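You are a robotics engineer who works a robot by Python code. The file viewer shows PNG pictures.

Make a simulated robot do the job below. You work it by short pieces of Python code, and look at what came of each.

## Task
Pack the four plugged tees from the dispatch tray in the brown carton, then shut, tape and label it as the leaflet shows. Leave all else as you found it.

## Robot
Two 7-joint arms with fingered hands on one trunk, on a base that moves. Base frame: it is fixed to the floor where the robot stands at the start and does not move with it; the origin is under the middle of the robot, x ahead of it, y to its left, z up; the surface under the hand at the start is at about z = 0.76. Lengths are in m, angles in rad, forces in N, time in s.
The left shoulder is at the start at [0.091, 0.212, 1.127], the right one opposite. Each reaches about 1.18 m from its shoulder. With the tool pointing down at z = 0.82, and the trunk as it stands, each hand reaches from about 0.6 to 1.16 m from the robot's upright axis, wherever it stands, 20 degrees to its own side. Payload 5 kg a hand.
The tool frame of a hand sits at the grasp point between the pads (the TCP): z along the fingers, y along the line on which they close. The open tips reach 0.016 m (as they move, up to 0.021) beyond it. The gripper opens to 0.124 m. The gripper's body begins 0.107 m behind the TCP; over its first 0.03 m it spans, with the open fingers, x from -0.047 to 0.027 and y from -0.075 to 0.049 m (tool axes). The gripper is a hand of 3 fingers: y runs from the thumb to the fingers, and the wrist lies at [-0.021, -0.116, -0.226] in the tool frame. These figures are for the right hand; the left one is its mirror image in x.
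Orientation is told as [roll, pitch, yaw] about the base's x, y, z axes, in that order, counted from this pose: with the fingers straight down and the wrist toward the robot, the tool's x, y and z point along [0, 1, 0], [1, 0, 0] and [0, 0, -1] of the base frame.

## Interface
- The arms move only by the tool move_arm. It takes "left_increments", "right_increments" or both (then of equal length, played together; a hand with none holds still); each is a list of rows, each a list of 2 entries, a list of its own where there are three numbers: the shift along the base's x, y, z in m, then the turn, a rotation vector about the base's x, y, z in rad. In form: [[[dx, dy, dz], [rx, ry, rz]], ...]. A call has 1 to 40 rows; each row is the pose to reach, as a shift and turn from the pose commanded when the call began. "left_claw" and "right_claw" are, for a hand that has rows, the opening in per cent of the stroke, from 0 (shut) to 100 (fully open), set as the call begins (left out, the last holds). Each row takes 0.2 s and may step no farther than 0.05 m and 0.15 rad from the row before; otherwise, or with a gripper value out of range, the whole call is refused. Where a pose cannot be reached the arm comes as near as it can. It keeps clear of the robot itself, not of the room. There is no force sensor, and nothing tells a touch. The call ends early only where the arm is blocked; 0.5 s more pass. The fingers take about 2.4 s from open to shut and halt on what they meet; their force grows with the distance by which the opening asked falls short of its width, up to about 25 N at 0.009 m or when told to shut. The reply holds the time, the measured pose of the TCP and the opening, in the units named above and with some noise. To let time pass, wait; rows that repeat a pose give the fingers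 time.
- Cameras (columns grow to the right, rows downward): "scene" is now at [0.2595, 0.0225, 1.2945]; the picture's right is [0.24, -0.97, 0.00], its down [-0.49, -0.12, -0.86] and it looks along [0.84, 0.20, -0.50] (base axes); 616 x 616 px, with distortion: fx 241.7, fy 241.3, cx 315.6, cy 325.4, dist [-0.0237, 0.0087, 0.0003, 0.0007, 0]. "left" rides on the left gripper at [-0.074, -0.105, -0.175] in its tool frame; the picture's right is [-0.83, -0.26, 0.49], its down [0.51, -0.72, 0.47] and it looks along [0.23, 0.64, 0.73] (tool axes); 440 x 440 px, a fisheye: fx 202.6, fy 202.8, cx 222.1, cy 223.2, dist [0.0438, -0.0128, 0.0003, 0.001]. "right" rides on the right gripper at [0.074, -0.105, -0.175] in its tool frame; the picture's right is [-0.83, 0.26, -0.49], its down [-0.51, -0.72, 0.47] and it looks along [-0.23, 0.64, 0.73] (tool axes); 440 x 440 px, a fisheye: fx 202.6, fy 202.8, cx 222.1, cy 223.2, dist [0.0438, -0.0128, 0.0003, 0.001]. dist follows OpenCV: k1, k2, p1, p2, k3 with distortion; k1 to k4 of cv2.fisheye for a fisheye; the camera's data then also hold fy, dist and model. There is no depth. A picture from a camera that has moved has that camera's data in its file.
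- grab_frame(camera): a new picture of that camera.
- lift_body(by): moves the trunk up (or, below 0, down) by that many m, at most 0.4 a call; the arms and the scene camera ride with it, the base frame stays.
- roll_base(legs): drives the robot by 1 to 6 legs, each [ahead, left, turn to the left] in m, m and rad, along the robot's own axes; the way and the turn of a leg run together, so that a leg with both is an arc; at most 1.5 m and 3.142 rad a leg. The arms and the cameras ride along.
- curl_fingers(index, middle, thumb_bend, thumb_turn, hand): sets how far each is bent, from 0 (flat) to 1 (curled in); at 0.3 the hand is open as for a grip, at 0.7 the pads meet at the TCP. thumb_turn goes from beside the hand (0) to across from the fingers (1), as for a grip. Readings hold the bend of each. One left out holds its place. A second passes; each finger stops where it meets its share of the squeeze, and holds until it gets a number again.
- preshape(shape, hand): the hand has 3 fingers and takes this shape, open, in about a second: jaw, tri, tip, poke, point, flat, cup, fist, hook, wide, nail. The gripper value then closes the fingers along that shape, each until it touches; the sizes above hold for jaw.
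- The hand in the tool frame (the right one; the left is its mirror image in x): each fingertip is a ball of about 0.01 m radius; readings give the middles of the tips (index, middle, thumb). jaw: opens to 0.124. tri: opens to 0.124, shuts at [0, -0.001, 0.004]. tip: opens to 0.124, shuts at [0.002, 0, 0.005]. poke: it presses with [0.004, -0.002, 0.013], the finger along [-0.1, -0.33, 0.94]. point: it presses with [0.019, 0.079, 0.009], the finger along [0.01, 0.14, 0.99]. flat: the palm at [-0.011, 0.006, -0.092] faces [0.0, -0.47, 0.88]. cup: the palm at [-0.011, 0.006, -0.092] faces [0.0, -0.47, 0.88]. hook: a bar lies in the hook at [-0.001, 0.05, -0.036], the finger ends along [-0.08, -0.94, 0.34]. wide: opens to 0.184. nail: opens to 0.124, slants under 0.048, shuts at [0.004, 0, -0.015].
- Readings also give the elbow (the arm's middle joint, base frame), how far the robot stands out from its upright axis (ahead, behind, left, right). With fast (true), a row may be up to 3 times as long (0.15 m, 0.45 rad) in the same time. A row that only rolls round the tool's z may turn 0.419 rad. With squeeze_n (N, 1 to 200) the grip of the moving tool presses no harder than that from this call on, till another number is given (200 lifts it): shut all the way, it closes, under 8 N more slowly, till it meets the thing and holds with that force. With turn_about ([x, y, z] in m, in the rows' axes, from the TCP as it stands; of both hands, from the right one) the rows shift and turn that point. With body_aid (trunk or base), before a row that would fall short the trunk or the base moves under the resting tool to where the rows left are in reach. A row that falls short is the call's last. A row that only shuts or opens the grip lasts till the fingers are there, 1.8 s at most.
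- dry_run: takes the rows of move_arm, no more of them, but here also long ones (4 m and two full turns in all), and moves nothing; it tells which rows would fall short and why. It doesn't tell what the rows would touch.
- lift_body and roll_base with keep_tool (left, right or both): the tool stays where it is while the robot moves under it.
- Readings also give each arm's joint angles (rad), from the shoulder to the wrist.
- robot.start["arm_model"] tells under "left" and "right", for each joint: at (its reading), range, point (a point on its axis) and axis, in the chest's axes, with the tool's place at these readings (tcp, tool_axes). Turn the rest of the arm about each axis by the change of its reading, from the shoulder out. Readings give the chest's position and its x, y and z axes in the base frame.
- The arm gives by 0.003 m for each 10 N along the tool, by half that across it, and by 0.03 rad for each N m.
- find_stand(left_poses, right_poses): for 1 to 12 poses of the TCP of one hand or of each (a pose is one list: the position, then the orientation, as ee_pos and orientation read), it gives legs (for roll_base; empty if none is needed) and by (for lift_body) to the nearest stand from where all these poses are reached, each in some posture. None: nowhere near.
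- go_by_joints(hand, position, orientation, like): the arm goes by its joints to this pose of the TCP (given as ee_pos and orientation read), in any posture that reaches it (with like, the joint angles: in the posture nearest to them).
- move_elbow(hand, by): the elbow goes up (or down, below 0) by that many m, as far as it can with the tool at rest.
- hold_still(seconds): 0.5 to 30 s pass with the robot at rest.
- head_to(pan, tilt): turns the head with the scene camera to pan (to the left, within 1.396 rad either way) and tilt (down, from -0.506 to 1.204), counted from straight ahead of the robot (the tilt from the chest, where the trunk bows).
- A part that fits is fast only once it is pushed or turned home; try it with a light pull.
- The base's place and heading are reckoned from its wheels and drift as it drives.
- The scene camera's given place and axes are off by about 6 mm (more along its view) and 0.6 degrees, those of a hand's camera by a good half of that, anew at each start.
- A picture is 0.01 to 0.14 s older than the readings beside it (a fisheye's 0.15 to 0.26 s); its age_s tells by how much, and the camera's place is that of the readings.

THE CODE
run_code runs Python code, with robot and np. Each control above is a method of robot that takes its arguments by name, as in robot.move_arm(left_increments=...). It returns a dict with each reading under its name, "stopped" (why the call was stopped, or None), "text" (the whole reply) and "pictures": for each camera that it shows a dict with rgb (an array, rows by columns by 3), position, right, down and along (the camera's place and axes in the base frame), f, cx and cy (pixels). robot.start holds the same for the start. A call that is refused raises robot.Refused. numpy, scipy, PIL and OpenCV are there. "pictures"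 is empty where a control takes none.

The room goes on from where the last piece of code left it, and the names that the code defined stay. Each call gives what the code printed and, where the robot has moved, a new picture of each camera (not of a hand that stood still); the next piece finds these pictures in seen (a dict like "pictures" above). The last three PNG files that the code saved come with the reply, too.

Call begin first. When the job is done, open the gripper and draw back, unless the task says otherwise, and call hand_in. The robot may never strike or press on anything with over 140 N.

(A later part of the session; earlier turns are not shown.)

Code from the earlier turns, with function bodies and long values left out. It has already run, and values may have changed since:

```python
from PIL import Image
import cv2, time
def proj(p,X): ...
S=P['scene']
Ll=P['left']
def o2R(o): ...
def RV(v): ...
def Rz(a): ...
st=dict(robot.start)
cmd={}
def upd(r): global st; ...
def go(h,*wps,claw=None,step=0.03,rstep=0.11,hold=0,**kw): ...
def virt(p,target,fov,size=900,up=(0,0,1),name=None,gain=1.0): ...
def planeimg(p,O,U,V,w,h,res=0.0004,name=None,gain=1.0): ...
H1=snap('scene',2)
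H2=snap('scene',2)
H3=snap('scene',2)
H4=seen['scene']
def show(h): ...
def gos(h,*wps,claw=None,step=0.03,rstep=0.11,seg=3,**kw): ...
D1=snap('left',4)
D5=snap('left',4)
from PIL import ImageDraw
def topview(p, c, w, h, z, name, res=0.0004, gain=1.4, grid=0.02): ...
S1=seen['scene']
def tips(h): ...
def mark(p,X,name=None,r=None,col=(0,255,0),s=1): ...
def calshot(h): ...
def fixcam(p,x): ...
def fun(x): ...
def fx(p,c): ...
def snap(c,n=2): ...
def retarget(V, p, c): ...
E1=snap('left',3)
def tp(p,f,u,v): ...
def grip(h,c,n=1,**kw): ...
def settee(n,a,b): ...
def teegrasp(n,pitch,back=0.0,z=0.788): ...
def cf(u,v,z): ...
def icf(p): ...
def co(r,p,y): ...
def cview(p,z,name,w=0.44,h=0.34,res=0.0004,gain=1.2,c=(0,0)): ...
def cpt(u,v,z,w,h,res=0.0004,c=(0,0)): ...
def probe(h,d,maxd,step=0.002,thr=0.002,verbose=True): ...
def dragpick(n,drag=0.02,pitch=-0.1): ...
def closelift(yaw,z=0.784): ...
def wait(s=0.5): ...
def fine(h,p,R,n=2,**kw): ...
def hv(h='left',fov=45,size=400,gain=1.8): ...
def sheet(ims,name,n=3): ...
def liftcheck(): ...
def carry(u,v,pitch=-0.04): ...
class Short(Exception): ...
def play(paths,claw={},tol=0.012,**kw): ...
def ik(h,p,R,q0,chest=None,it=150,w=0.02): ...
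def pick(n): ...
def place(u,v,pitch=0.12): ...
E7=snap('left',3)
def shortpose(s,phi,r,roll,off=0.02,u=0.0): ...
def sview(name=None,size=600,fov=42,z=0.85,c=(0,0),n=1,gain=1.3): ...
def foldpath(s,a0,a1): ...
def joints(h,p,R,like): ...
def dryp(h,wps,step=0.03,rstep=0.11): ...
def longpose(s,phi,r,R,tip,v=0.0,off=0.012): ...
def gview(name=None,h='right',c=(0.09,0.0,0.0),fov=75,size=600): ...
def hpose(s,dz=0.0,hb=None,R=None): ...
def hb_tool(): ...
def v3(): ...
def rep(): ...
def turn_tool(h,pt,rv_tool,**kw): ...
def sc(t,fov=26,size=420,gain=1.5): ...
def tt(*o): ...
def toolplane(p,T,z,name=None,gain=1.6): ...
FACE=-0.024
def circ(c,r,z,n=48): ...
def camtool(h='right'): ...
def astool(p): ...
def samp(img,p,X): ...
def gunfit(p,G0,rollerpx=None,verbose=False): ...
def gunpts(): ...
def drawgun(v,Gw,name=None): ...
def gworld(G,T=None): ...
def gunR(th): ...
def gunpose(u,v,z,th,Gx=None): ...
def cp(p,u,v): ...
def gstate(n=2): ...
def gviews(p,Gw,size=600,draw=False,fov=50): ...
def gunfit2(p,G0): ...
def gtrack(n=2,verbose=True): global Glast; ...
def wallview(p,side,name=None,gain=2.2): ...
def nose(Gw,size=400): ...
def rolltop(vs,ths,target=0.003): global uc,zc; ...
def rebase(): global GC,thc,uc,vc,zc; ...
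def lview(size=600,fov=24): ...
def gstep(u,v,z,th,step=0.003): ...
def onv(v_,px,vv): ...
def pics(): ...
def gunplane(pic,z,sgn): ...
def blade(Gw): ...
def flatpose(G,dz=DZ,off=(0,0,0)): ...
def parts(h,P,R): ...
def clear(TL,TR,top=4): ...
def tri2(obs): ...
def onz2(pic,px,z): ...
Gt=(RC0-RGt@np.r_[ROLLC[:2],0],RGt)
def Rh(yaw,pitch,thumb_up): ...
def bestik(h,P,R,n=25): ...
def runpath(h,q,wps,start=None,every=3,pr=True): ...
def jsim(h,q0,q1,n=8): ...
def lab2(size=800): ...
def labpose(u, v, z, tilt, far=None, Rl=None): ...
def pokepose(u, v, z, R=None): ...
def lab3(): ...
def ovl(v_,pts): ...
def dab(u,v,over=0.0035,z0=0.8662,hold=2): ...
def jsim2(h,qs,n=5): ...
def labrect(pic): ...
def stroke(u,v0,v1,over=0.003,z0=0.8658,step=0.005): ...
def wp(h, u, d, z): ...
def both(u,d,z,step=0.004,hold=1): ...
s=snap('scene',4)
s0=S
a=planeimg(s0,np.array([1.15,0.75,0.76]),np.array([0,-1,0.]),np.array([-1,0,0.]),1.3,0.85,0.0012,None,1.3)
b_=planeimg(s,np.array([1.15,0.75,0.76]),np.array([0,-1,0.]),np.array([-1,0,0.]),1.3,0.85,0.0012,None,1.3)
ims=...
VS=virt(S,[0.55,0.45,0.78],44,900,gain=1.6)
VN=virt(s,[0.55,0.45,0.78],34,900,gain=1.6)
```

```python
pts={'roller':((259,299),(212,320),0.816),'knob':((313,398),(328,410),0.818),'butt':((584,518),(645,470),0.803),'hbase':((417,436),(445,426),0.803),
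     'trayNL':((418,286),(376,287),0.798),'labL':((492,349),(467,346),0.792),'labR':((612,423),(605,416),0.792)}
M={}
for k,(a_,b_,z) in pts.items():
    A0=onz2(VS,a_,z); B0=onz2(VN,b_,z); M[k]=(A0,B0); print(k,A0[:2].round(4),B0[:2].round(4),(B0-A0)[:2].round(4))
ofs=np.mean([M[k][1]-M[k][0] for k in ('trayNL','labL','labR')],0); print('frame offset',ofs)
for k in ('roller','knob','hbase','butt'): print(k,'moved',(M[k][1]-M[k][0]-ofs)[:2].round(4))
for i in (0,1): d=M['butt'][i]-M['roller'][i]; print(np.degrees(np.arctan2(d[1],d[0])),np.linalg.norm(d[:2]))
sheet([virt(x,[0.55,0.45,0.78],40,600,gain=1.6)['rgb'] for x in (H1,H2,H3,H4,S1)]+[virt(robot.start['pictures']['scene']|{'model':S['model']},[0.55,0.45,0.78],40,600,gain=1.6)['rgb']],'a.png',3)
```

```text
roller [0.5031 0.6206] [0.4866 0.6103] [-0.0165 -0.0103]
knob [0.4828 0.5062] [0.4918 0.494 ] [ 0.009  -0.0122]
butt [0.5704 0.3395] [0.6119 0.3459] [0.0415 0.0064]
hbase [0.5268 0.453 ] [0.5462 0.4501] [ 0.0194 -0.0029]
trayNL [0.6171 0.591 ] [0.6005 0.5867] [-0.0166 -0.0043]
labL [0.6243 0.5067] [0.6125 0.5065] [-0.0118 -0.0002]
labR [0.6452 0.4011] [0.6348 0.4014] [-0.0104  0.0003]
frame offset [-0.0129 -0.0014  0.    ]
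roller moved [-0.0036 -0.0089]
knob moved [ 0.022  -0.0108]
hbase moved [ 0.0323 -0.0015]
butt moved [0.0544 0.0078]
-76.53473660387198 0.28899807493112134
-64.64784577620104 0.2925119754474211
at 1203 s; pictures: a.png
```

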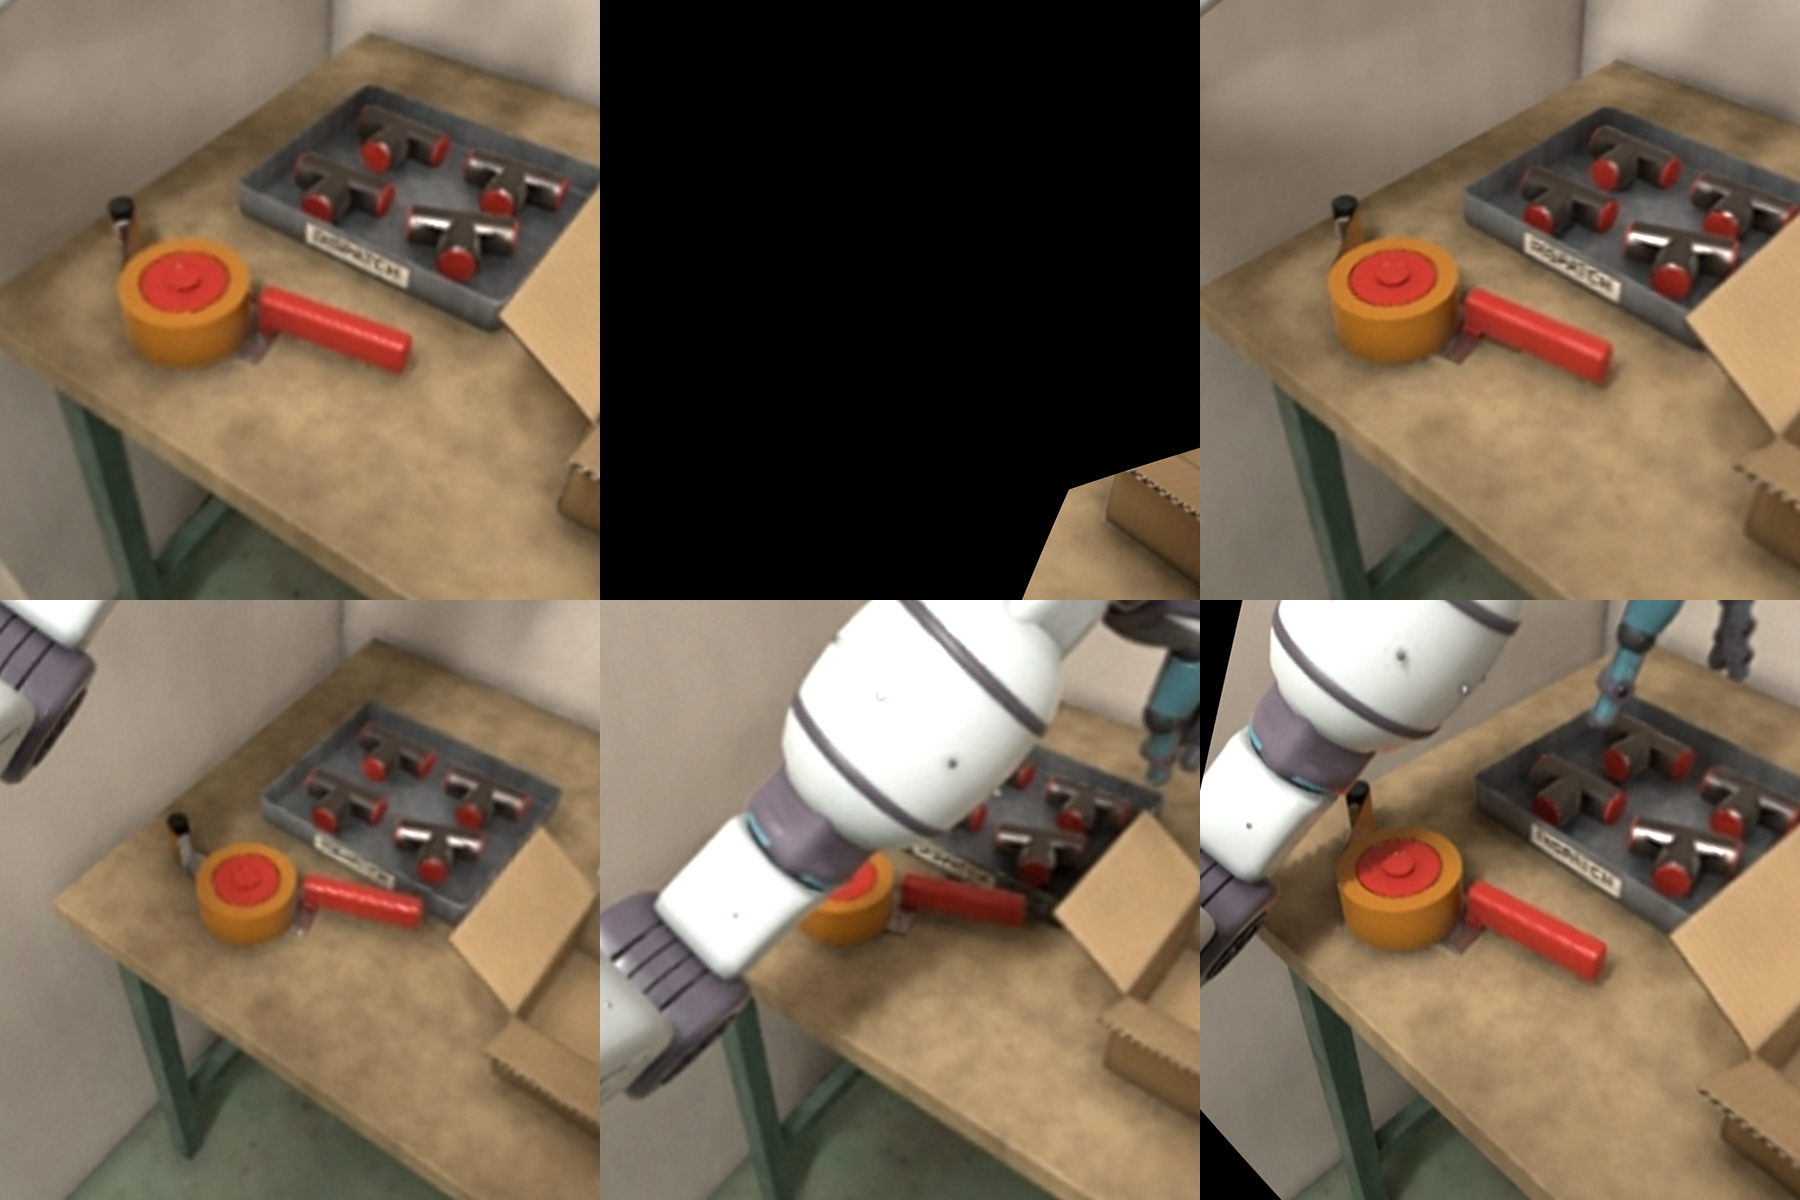

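```python
upd(robot.preshape(shape='wide',hand='left')); grip('left',76,2)
RL3=o2R([0,0,0.2]); rc=np.array([0.490,0.4925,0.788])
print(gos('left',(np.array([0.56,0.44,1.0]),RL3),(rc+[0,0,0.11],RL3),step=0.025,seg=2)); wait(0.5); show('left')
L=snap('left',4)
res=0.00025; im=planeimg(L,np.r_[rc[:2]+0.08,0.8125],np.array([0,-1,0.]),np.array([-1,0,0.]),0.16,0.16,res,None,1.8)
I=Image.fromarray(im); d=ImageDraw.Draw(I)
for r_ in (0.0378,0.054): d.ellipse([320-r_/res,320-r_/res,320+r_/res,320+r_/res],outline=(0,255,0))
I.save('a.png'); print(FACE)
```

```text
elbow near wall [0.0273, 0.5213, 0.9524] 0.14618244960000001
True
left [0.4895 0.4927 0.898 ] [-0.002 -0.001  0.2  ] w 0.141 err [-0.0005  0.0002  0.    ] q [0.661, 0.639, 0.199, 1.998, 0.646, -1.576, 0.122] elb [0.0042, 0.4448, 0.8797] wall 0.213 0.235
-0.024
at 1214 s; pictures: scene, left, a.png
```

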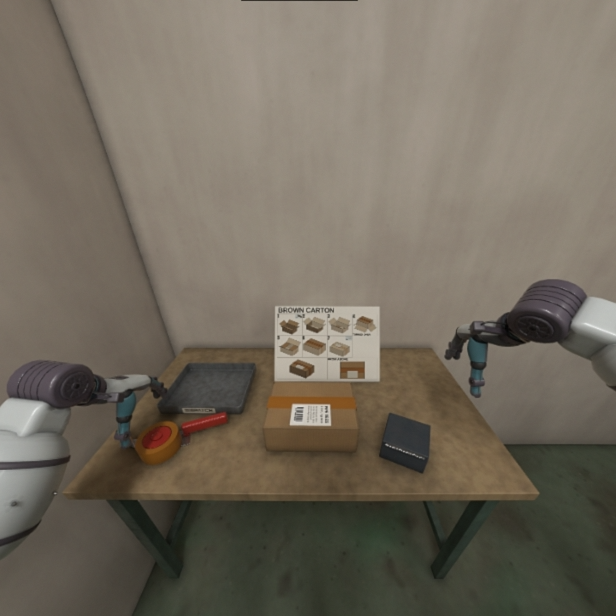

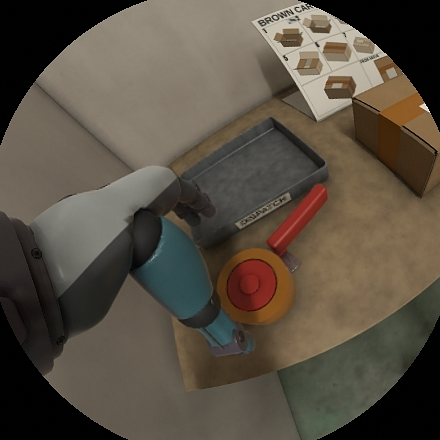

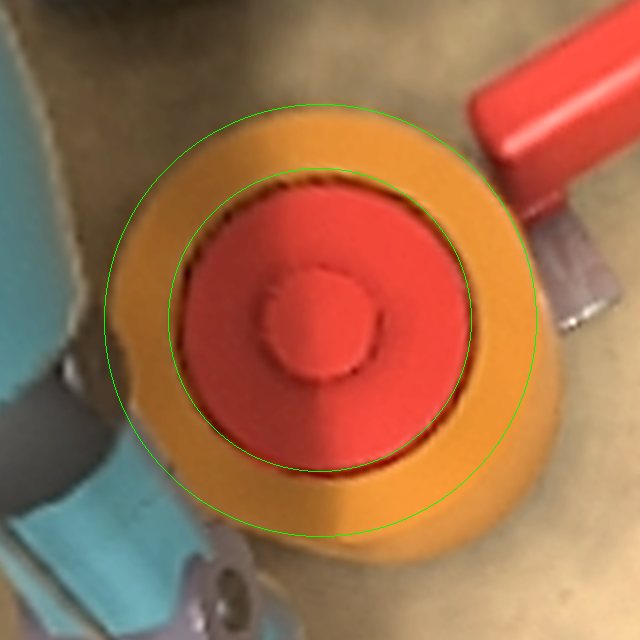

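```python
rc=np.array([0.4882,0.4905,0.788]); gl=rc-0.0018*RL3[:,0]
gos('left',(gl+[0,0,0.05],RL3),step=0.02,seg=3); gos('left',(gl,RL3),step=0.012,seg=3); fine('left',gl,RL3); show('left')
print(grip('left',0,3)); wait(2.5); print(st['left_fingertips'],st['left_grip_width'])
P,R=cmd['left']; dP=np.array([-0.021,0.0115,0]); Rn=Rz(-np.radians(11.9))@R
go('left',(P+[0,0,0.007],R),step=0.002,hold=1)
print(gos('left',(P+dP+[0,0,0.007],Rn),step=0.005,rstep=0.03,seg=4))
go('left',(P+dP+[0,0,0.0005],Rn),step=0.002,hold=2); show('left'); print(st['left_fingertips'])
```

```text
left [0.4891 0.4894 0.7876] [-0.002 -0.001  0.2  ] w 0.141 err [ 0.0005  0.0007 -0.0004] q [0.538, 0.567, 0.175, 1.913, 0.569, -1.375, 0.065] elb [-0.0329, 0.4122, 0.8475] wall 0.242 0.239
0.1086
[[-0.0078, 0.0682, 0.0042], [0.0155, 0.0602, 0.0052], [0.0003, -0.0607, 0.0039]] 0.1066
True
left [0.4679 0.5    0.7885] [-0.004 -0.005 -0.006] w 0.1064 err [ 0.0003 -0.0002  0.    ] q [0.492, 0.63, 0.22, 1.894, 0.773, -1.337, -0.152] elb [-0.0585, 0.4322, 0.8636] wall 0.217 0.202
[[-0.0093, 0.0674, 0.005], [0.0166, 0.0602, 0.0061], [0.0003, -0.0607, 0.0033]]
at 1226 s; pictures: scene, left
```

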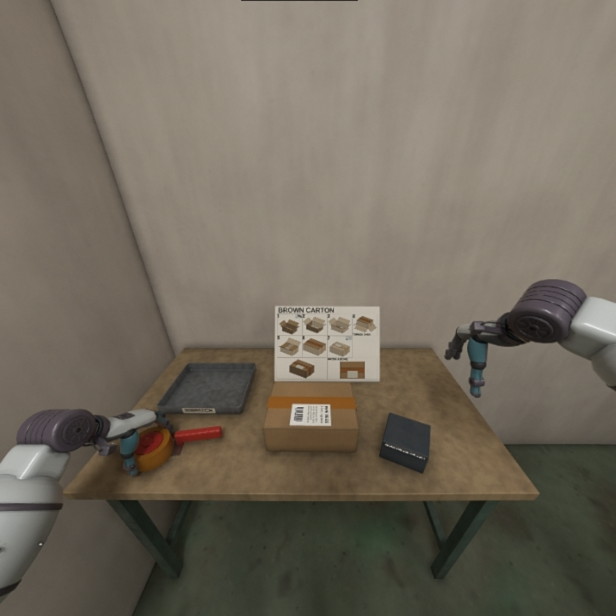

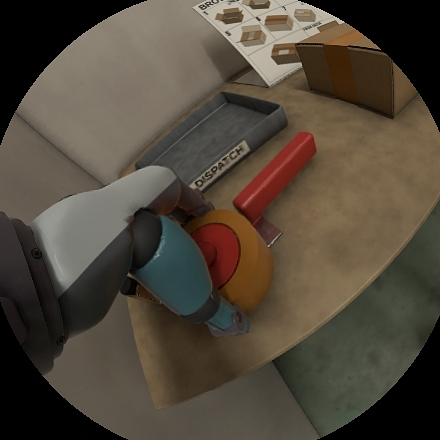

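```python
print(grip('left',78,3)); wait(1.0); P,R=cmd['left']
print(gos('left',(P+[0,0,0.06],R),step=0.012,seg=5),gos('left',(P+[0.02,-0.01,0.15],R),(np.array([0.62,0.36,1.05]),o2R([0,0,0.15])),step=0.025,seg=2))
upd(robot.preshape(shape='jaw',hand='left')); grip('left',100,2); wait(2.0); show('left'); show('right')
s=snap('scene',4); VN=virt(s,[0.55,0.45,0.78],34,900,gain=1.6)
exp=[M[k][0]+ofs for k in ('roller','knob','hbase','butt')]
I=Image.fromarray(VN['rgb']); d=ImageDraw.Draw(I)
for x,y in proj(VN,np.array(exp)): d.ellipse([x-5,y-5,x+5,y+5],outline=(0,255,0),width=2)
sheet([VS['rgb'],np.array(I)],'a.png',2)
a=planeimg(S,np.array([1.15,0.75,0.76])-ofs,np.array([0,-1,0.]),np.array([-1,0,0.]),1.3,0.85,0.0012,None,1.3)
b_=planeimg(s,np.array([1.15,0.75,0.76]),np.array([0,-1,0.]),np.array([-1,0,0.]),1.3,0.85,0.0012,None,1.3)
Image.fromarray(((a.astype(int)+b_)//2).astype(np.uint8)).save('b.png')
print(labrect(s))
```

```text
0.1427
True True
left [0.6189 0.3601 1.051 ] [ 0.    -0.001  0.148] w 0.1158 err [-0.0011  0.0001  0.001 ] q [1.192, 0.559, -0.195, 1.901, 0.602, -1.819, 0.323] elb [0.1978, 0.4401, 0.9611] wall 0.257 0.385
right [ 0.6792 -0.3187  1.0282] [ 0.    -0.002  0.097] w 0.118 err [-0.0008  0.0013 -0.0018] q [1.637, 1.251, -1.079, 2.037, 1.025, -1.286, 0.866] elb [0.2766, -0.6801, 1.1895] 
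(-0.0447, 0.0021, 0.1162, 0.0792, 0.5)
at 1241 s; pictures: scene, left, a.png, b.png
```

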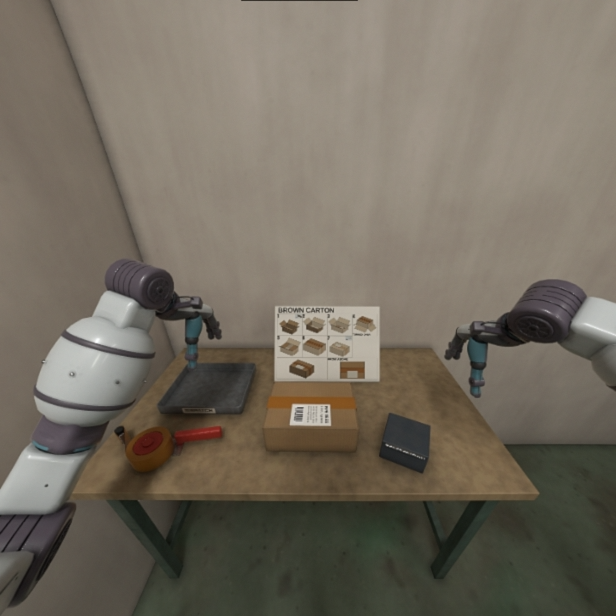

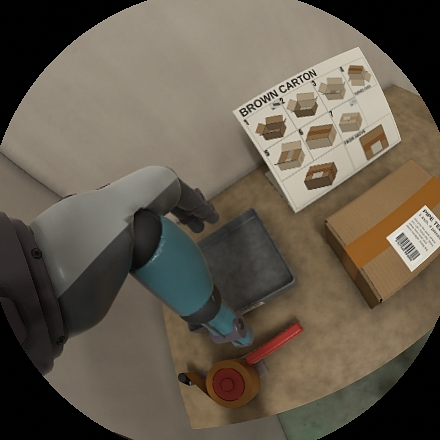

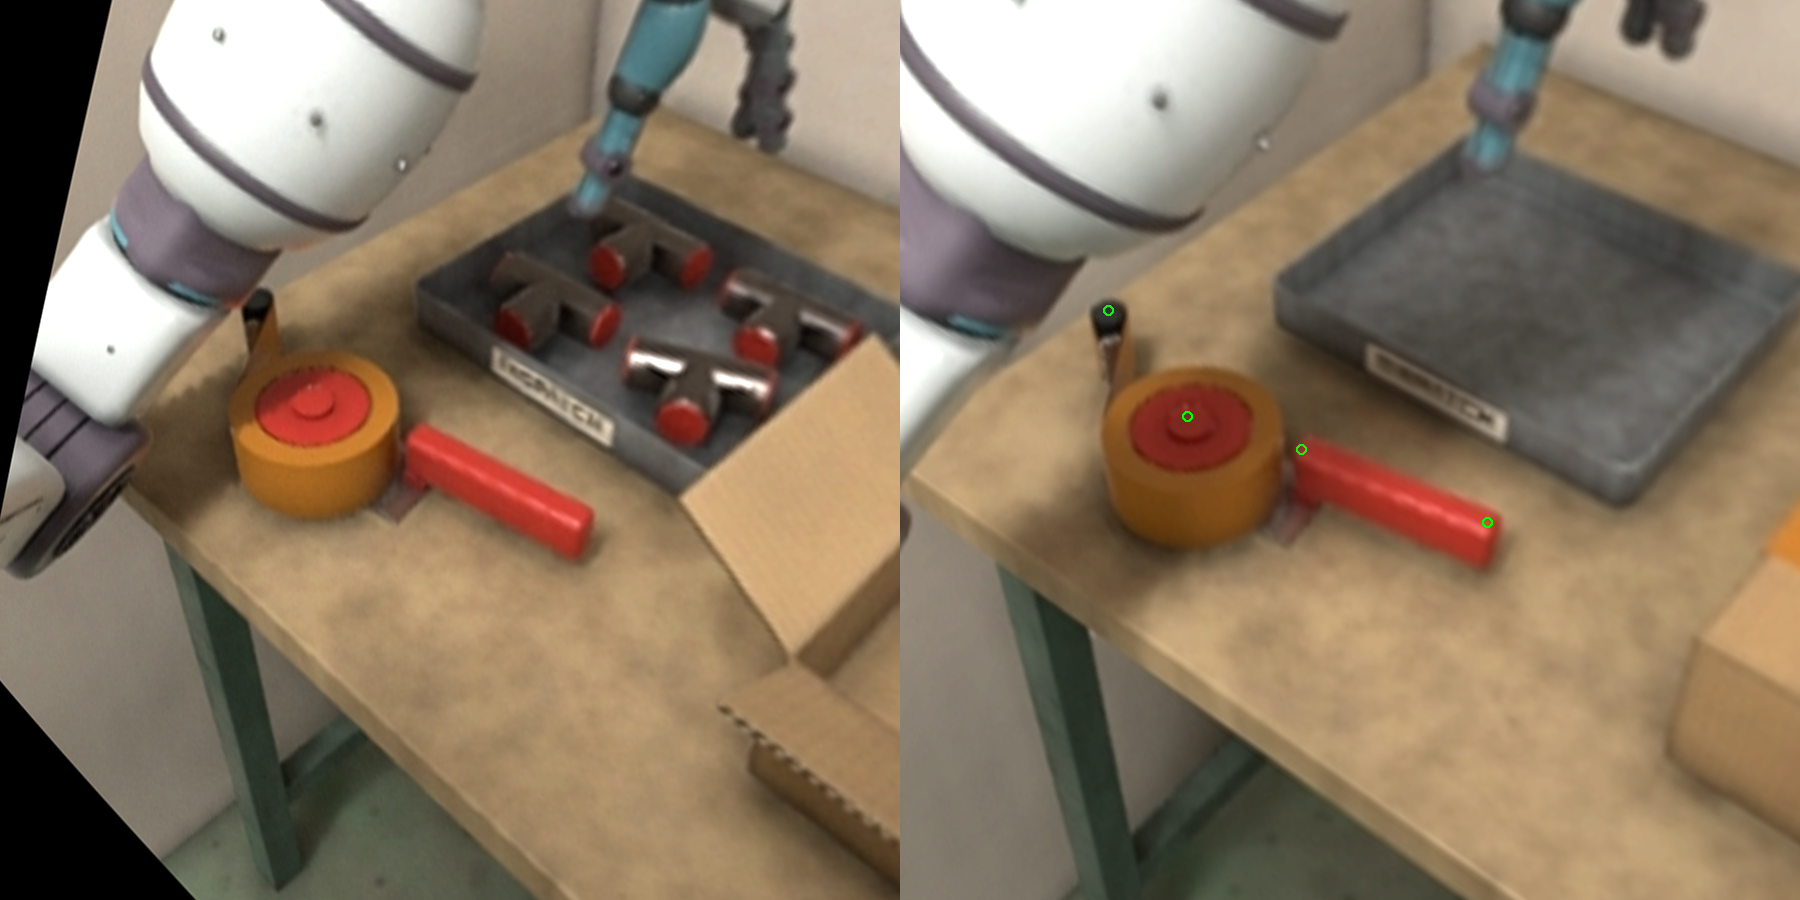

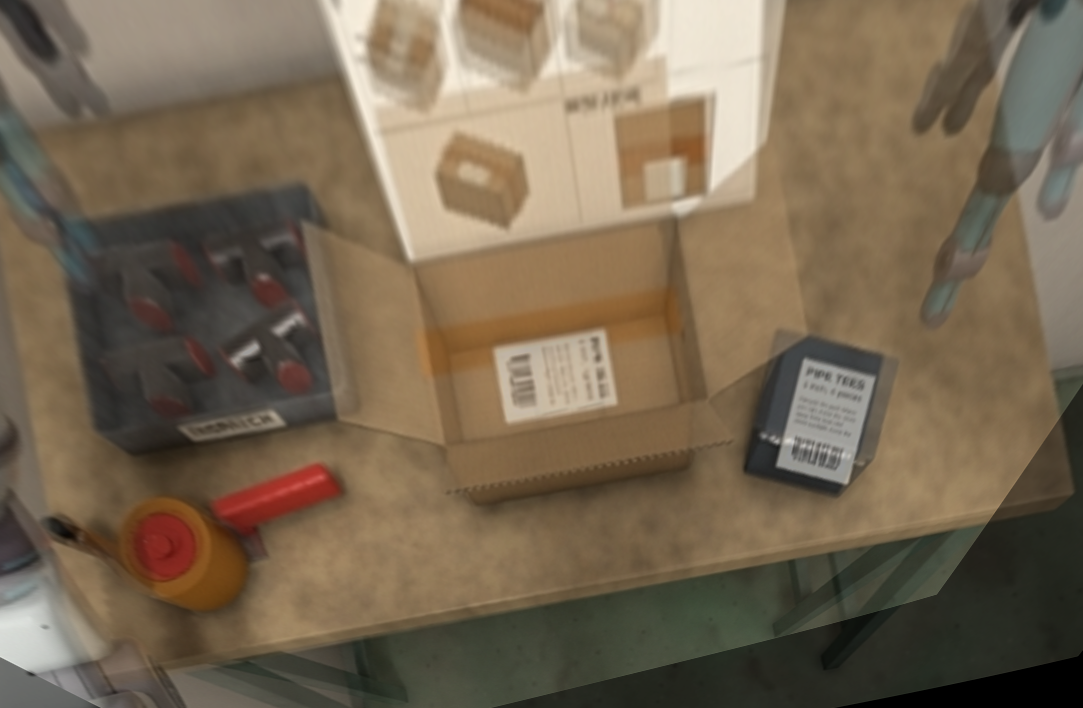

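Request:
hand_in()

```text
Handed in.
```

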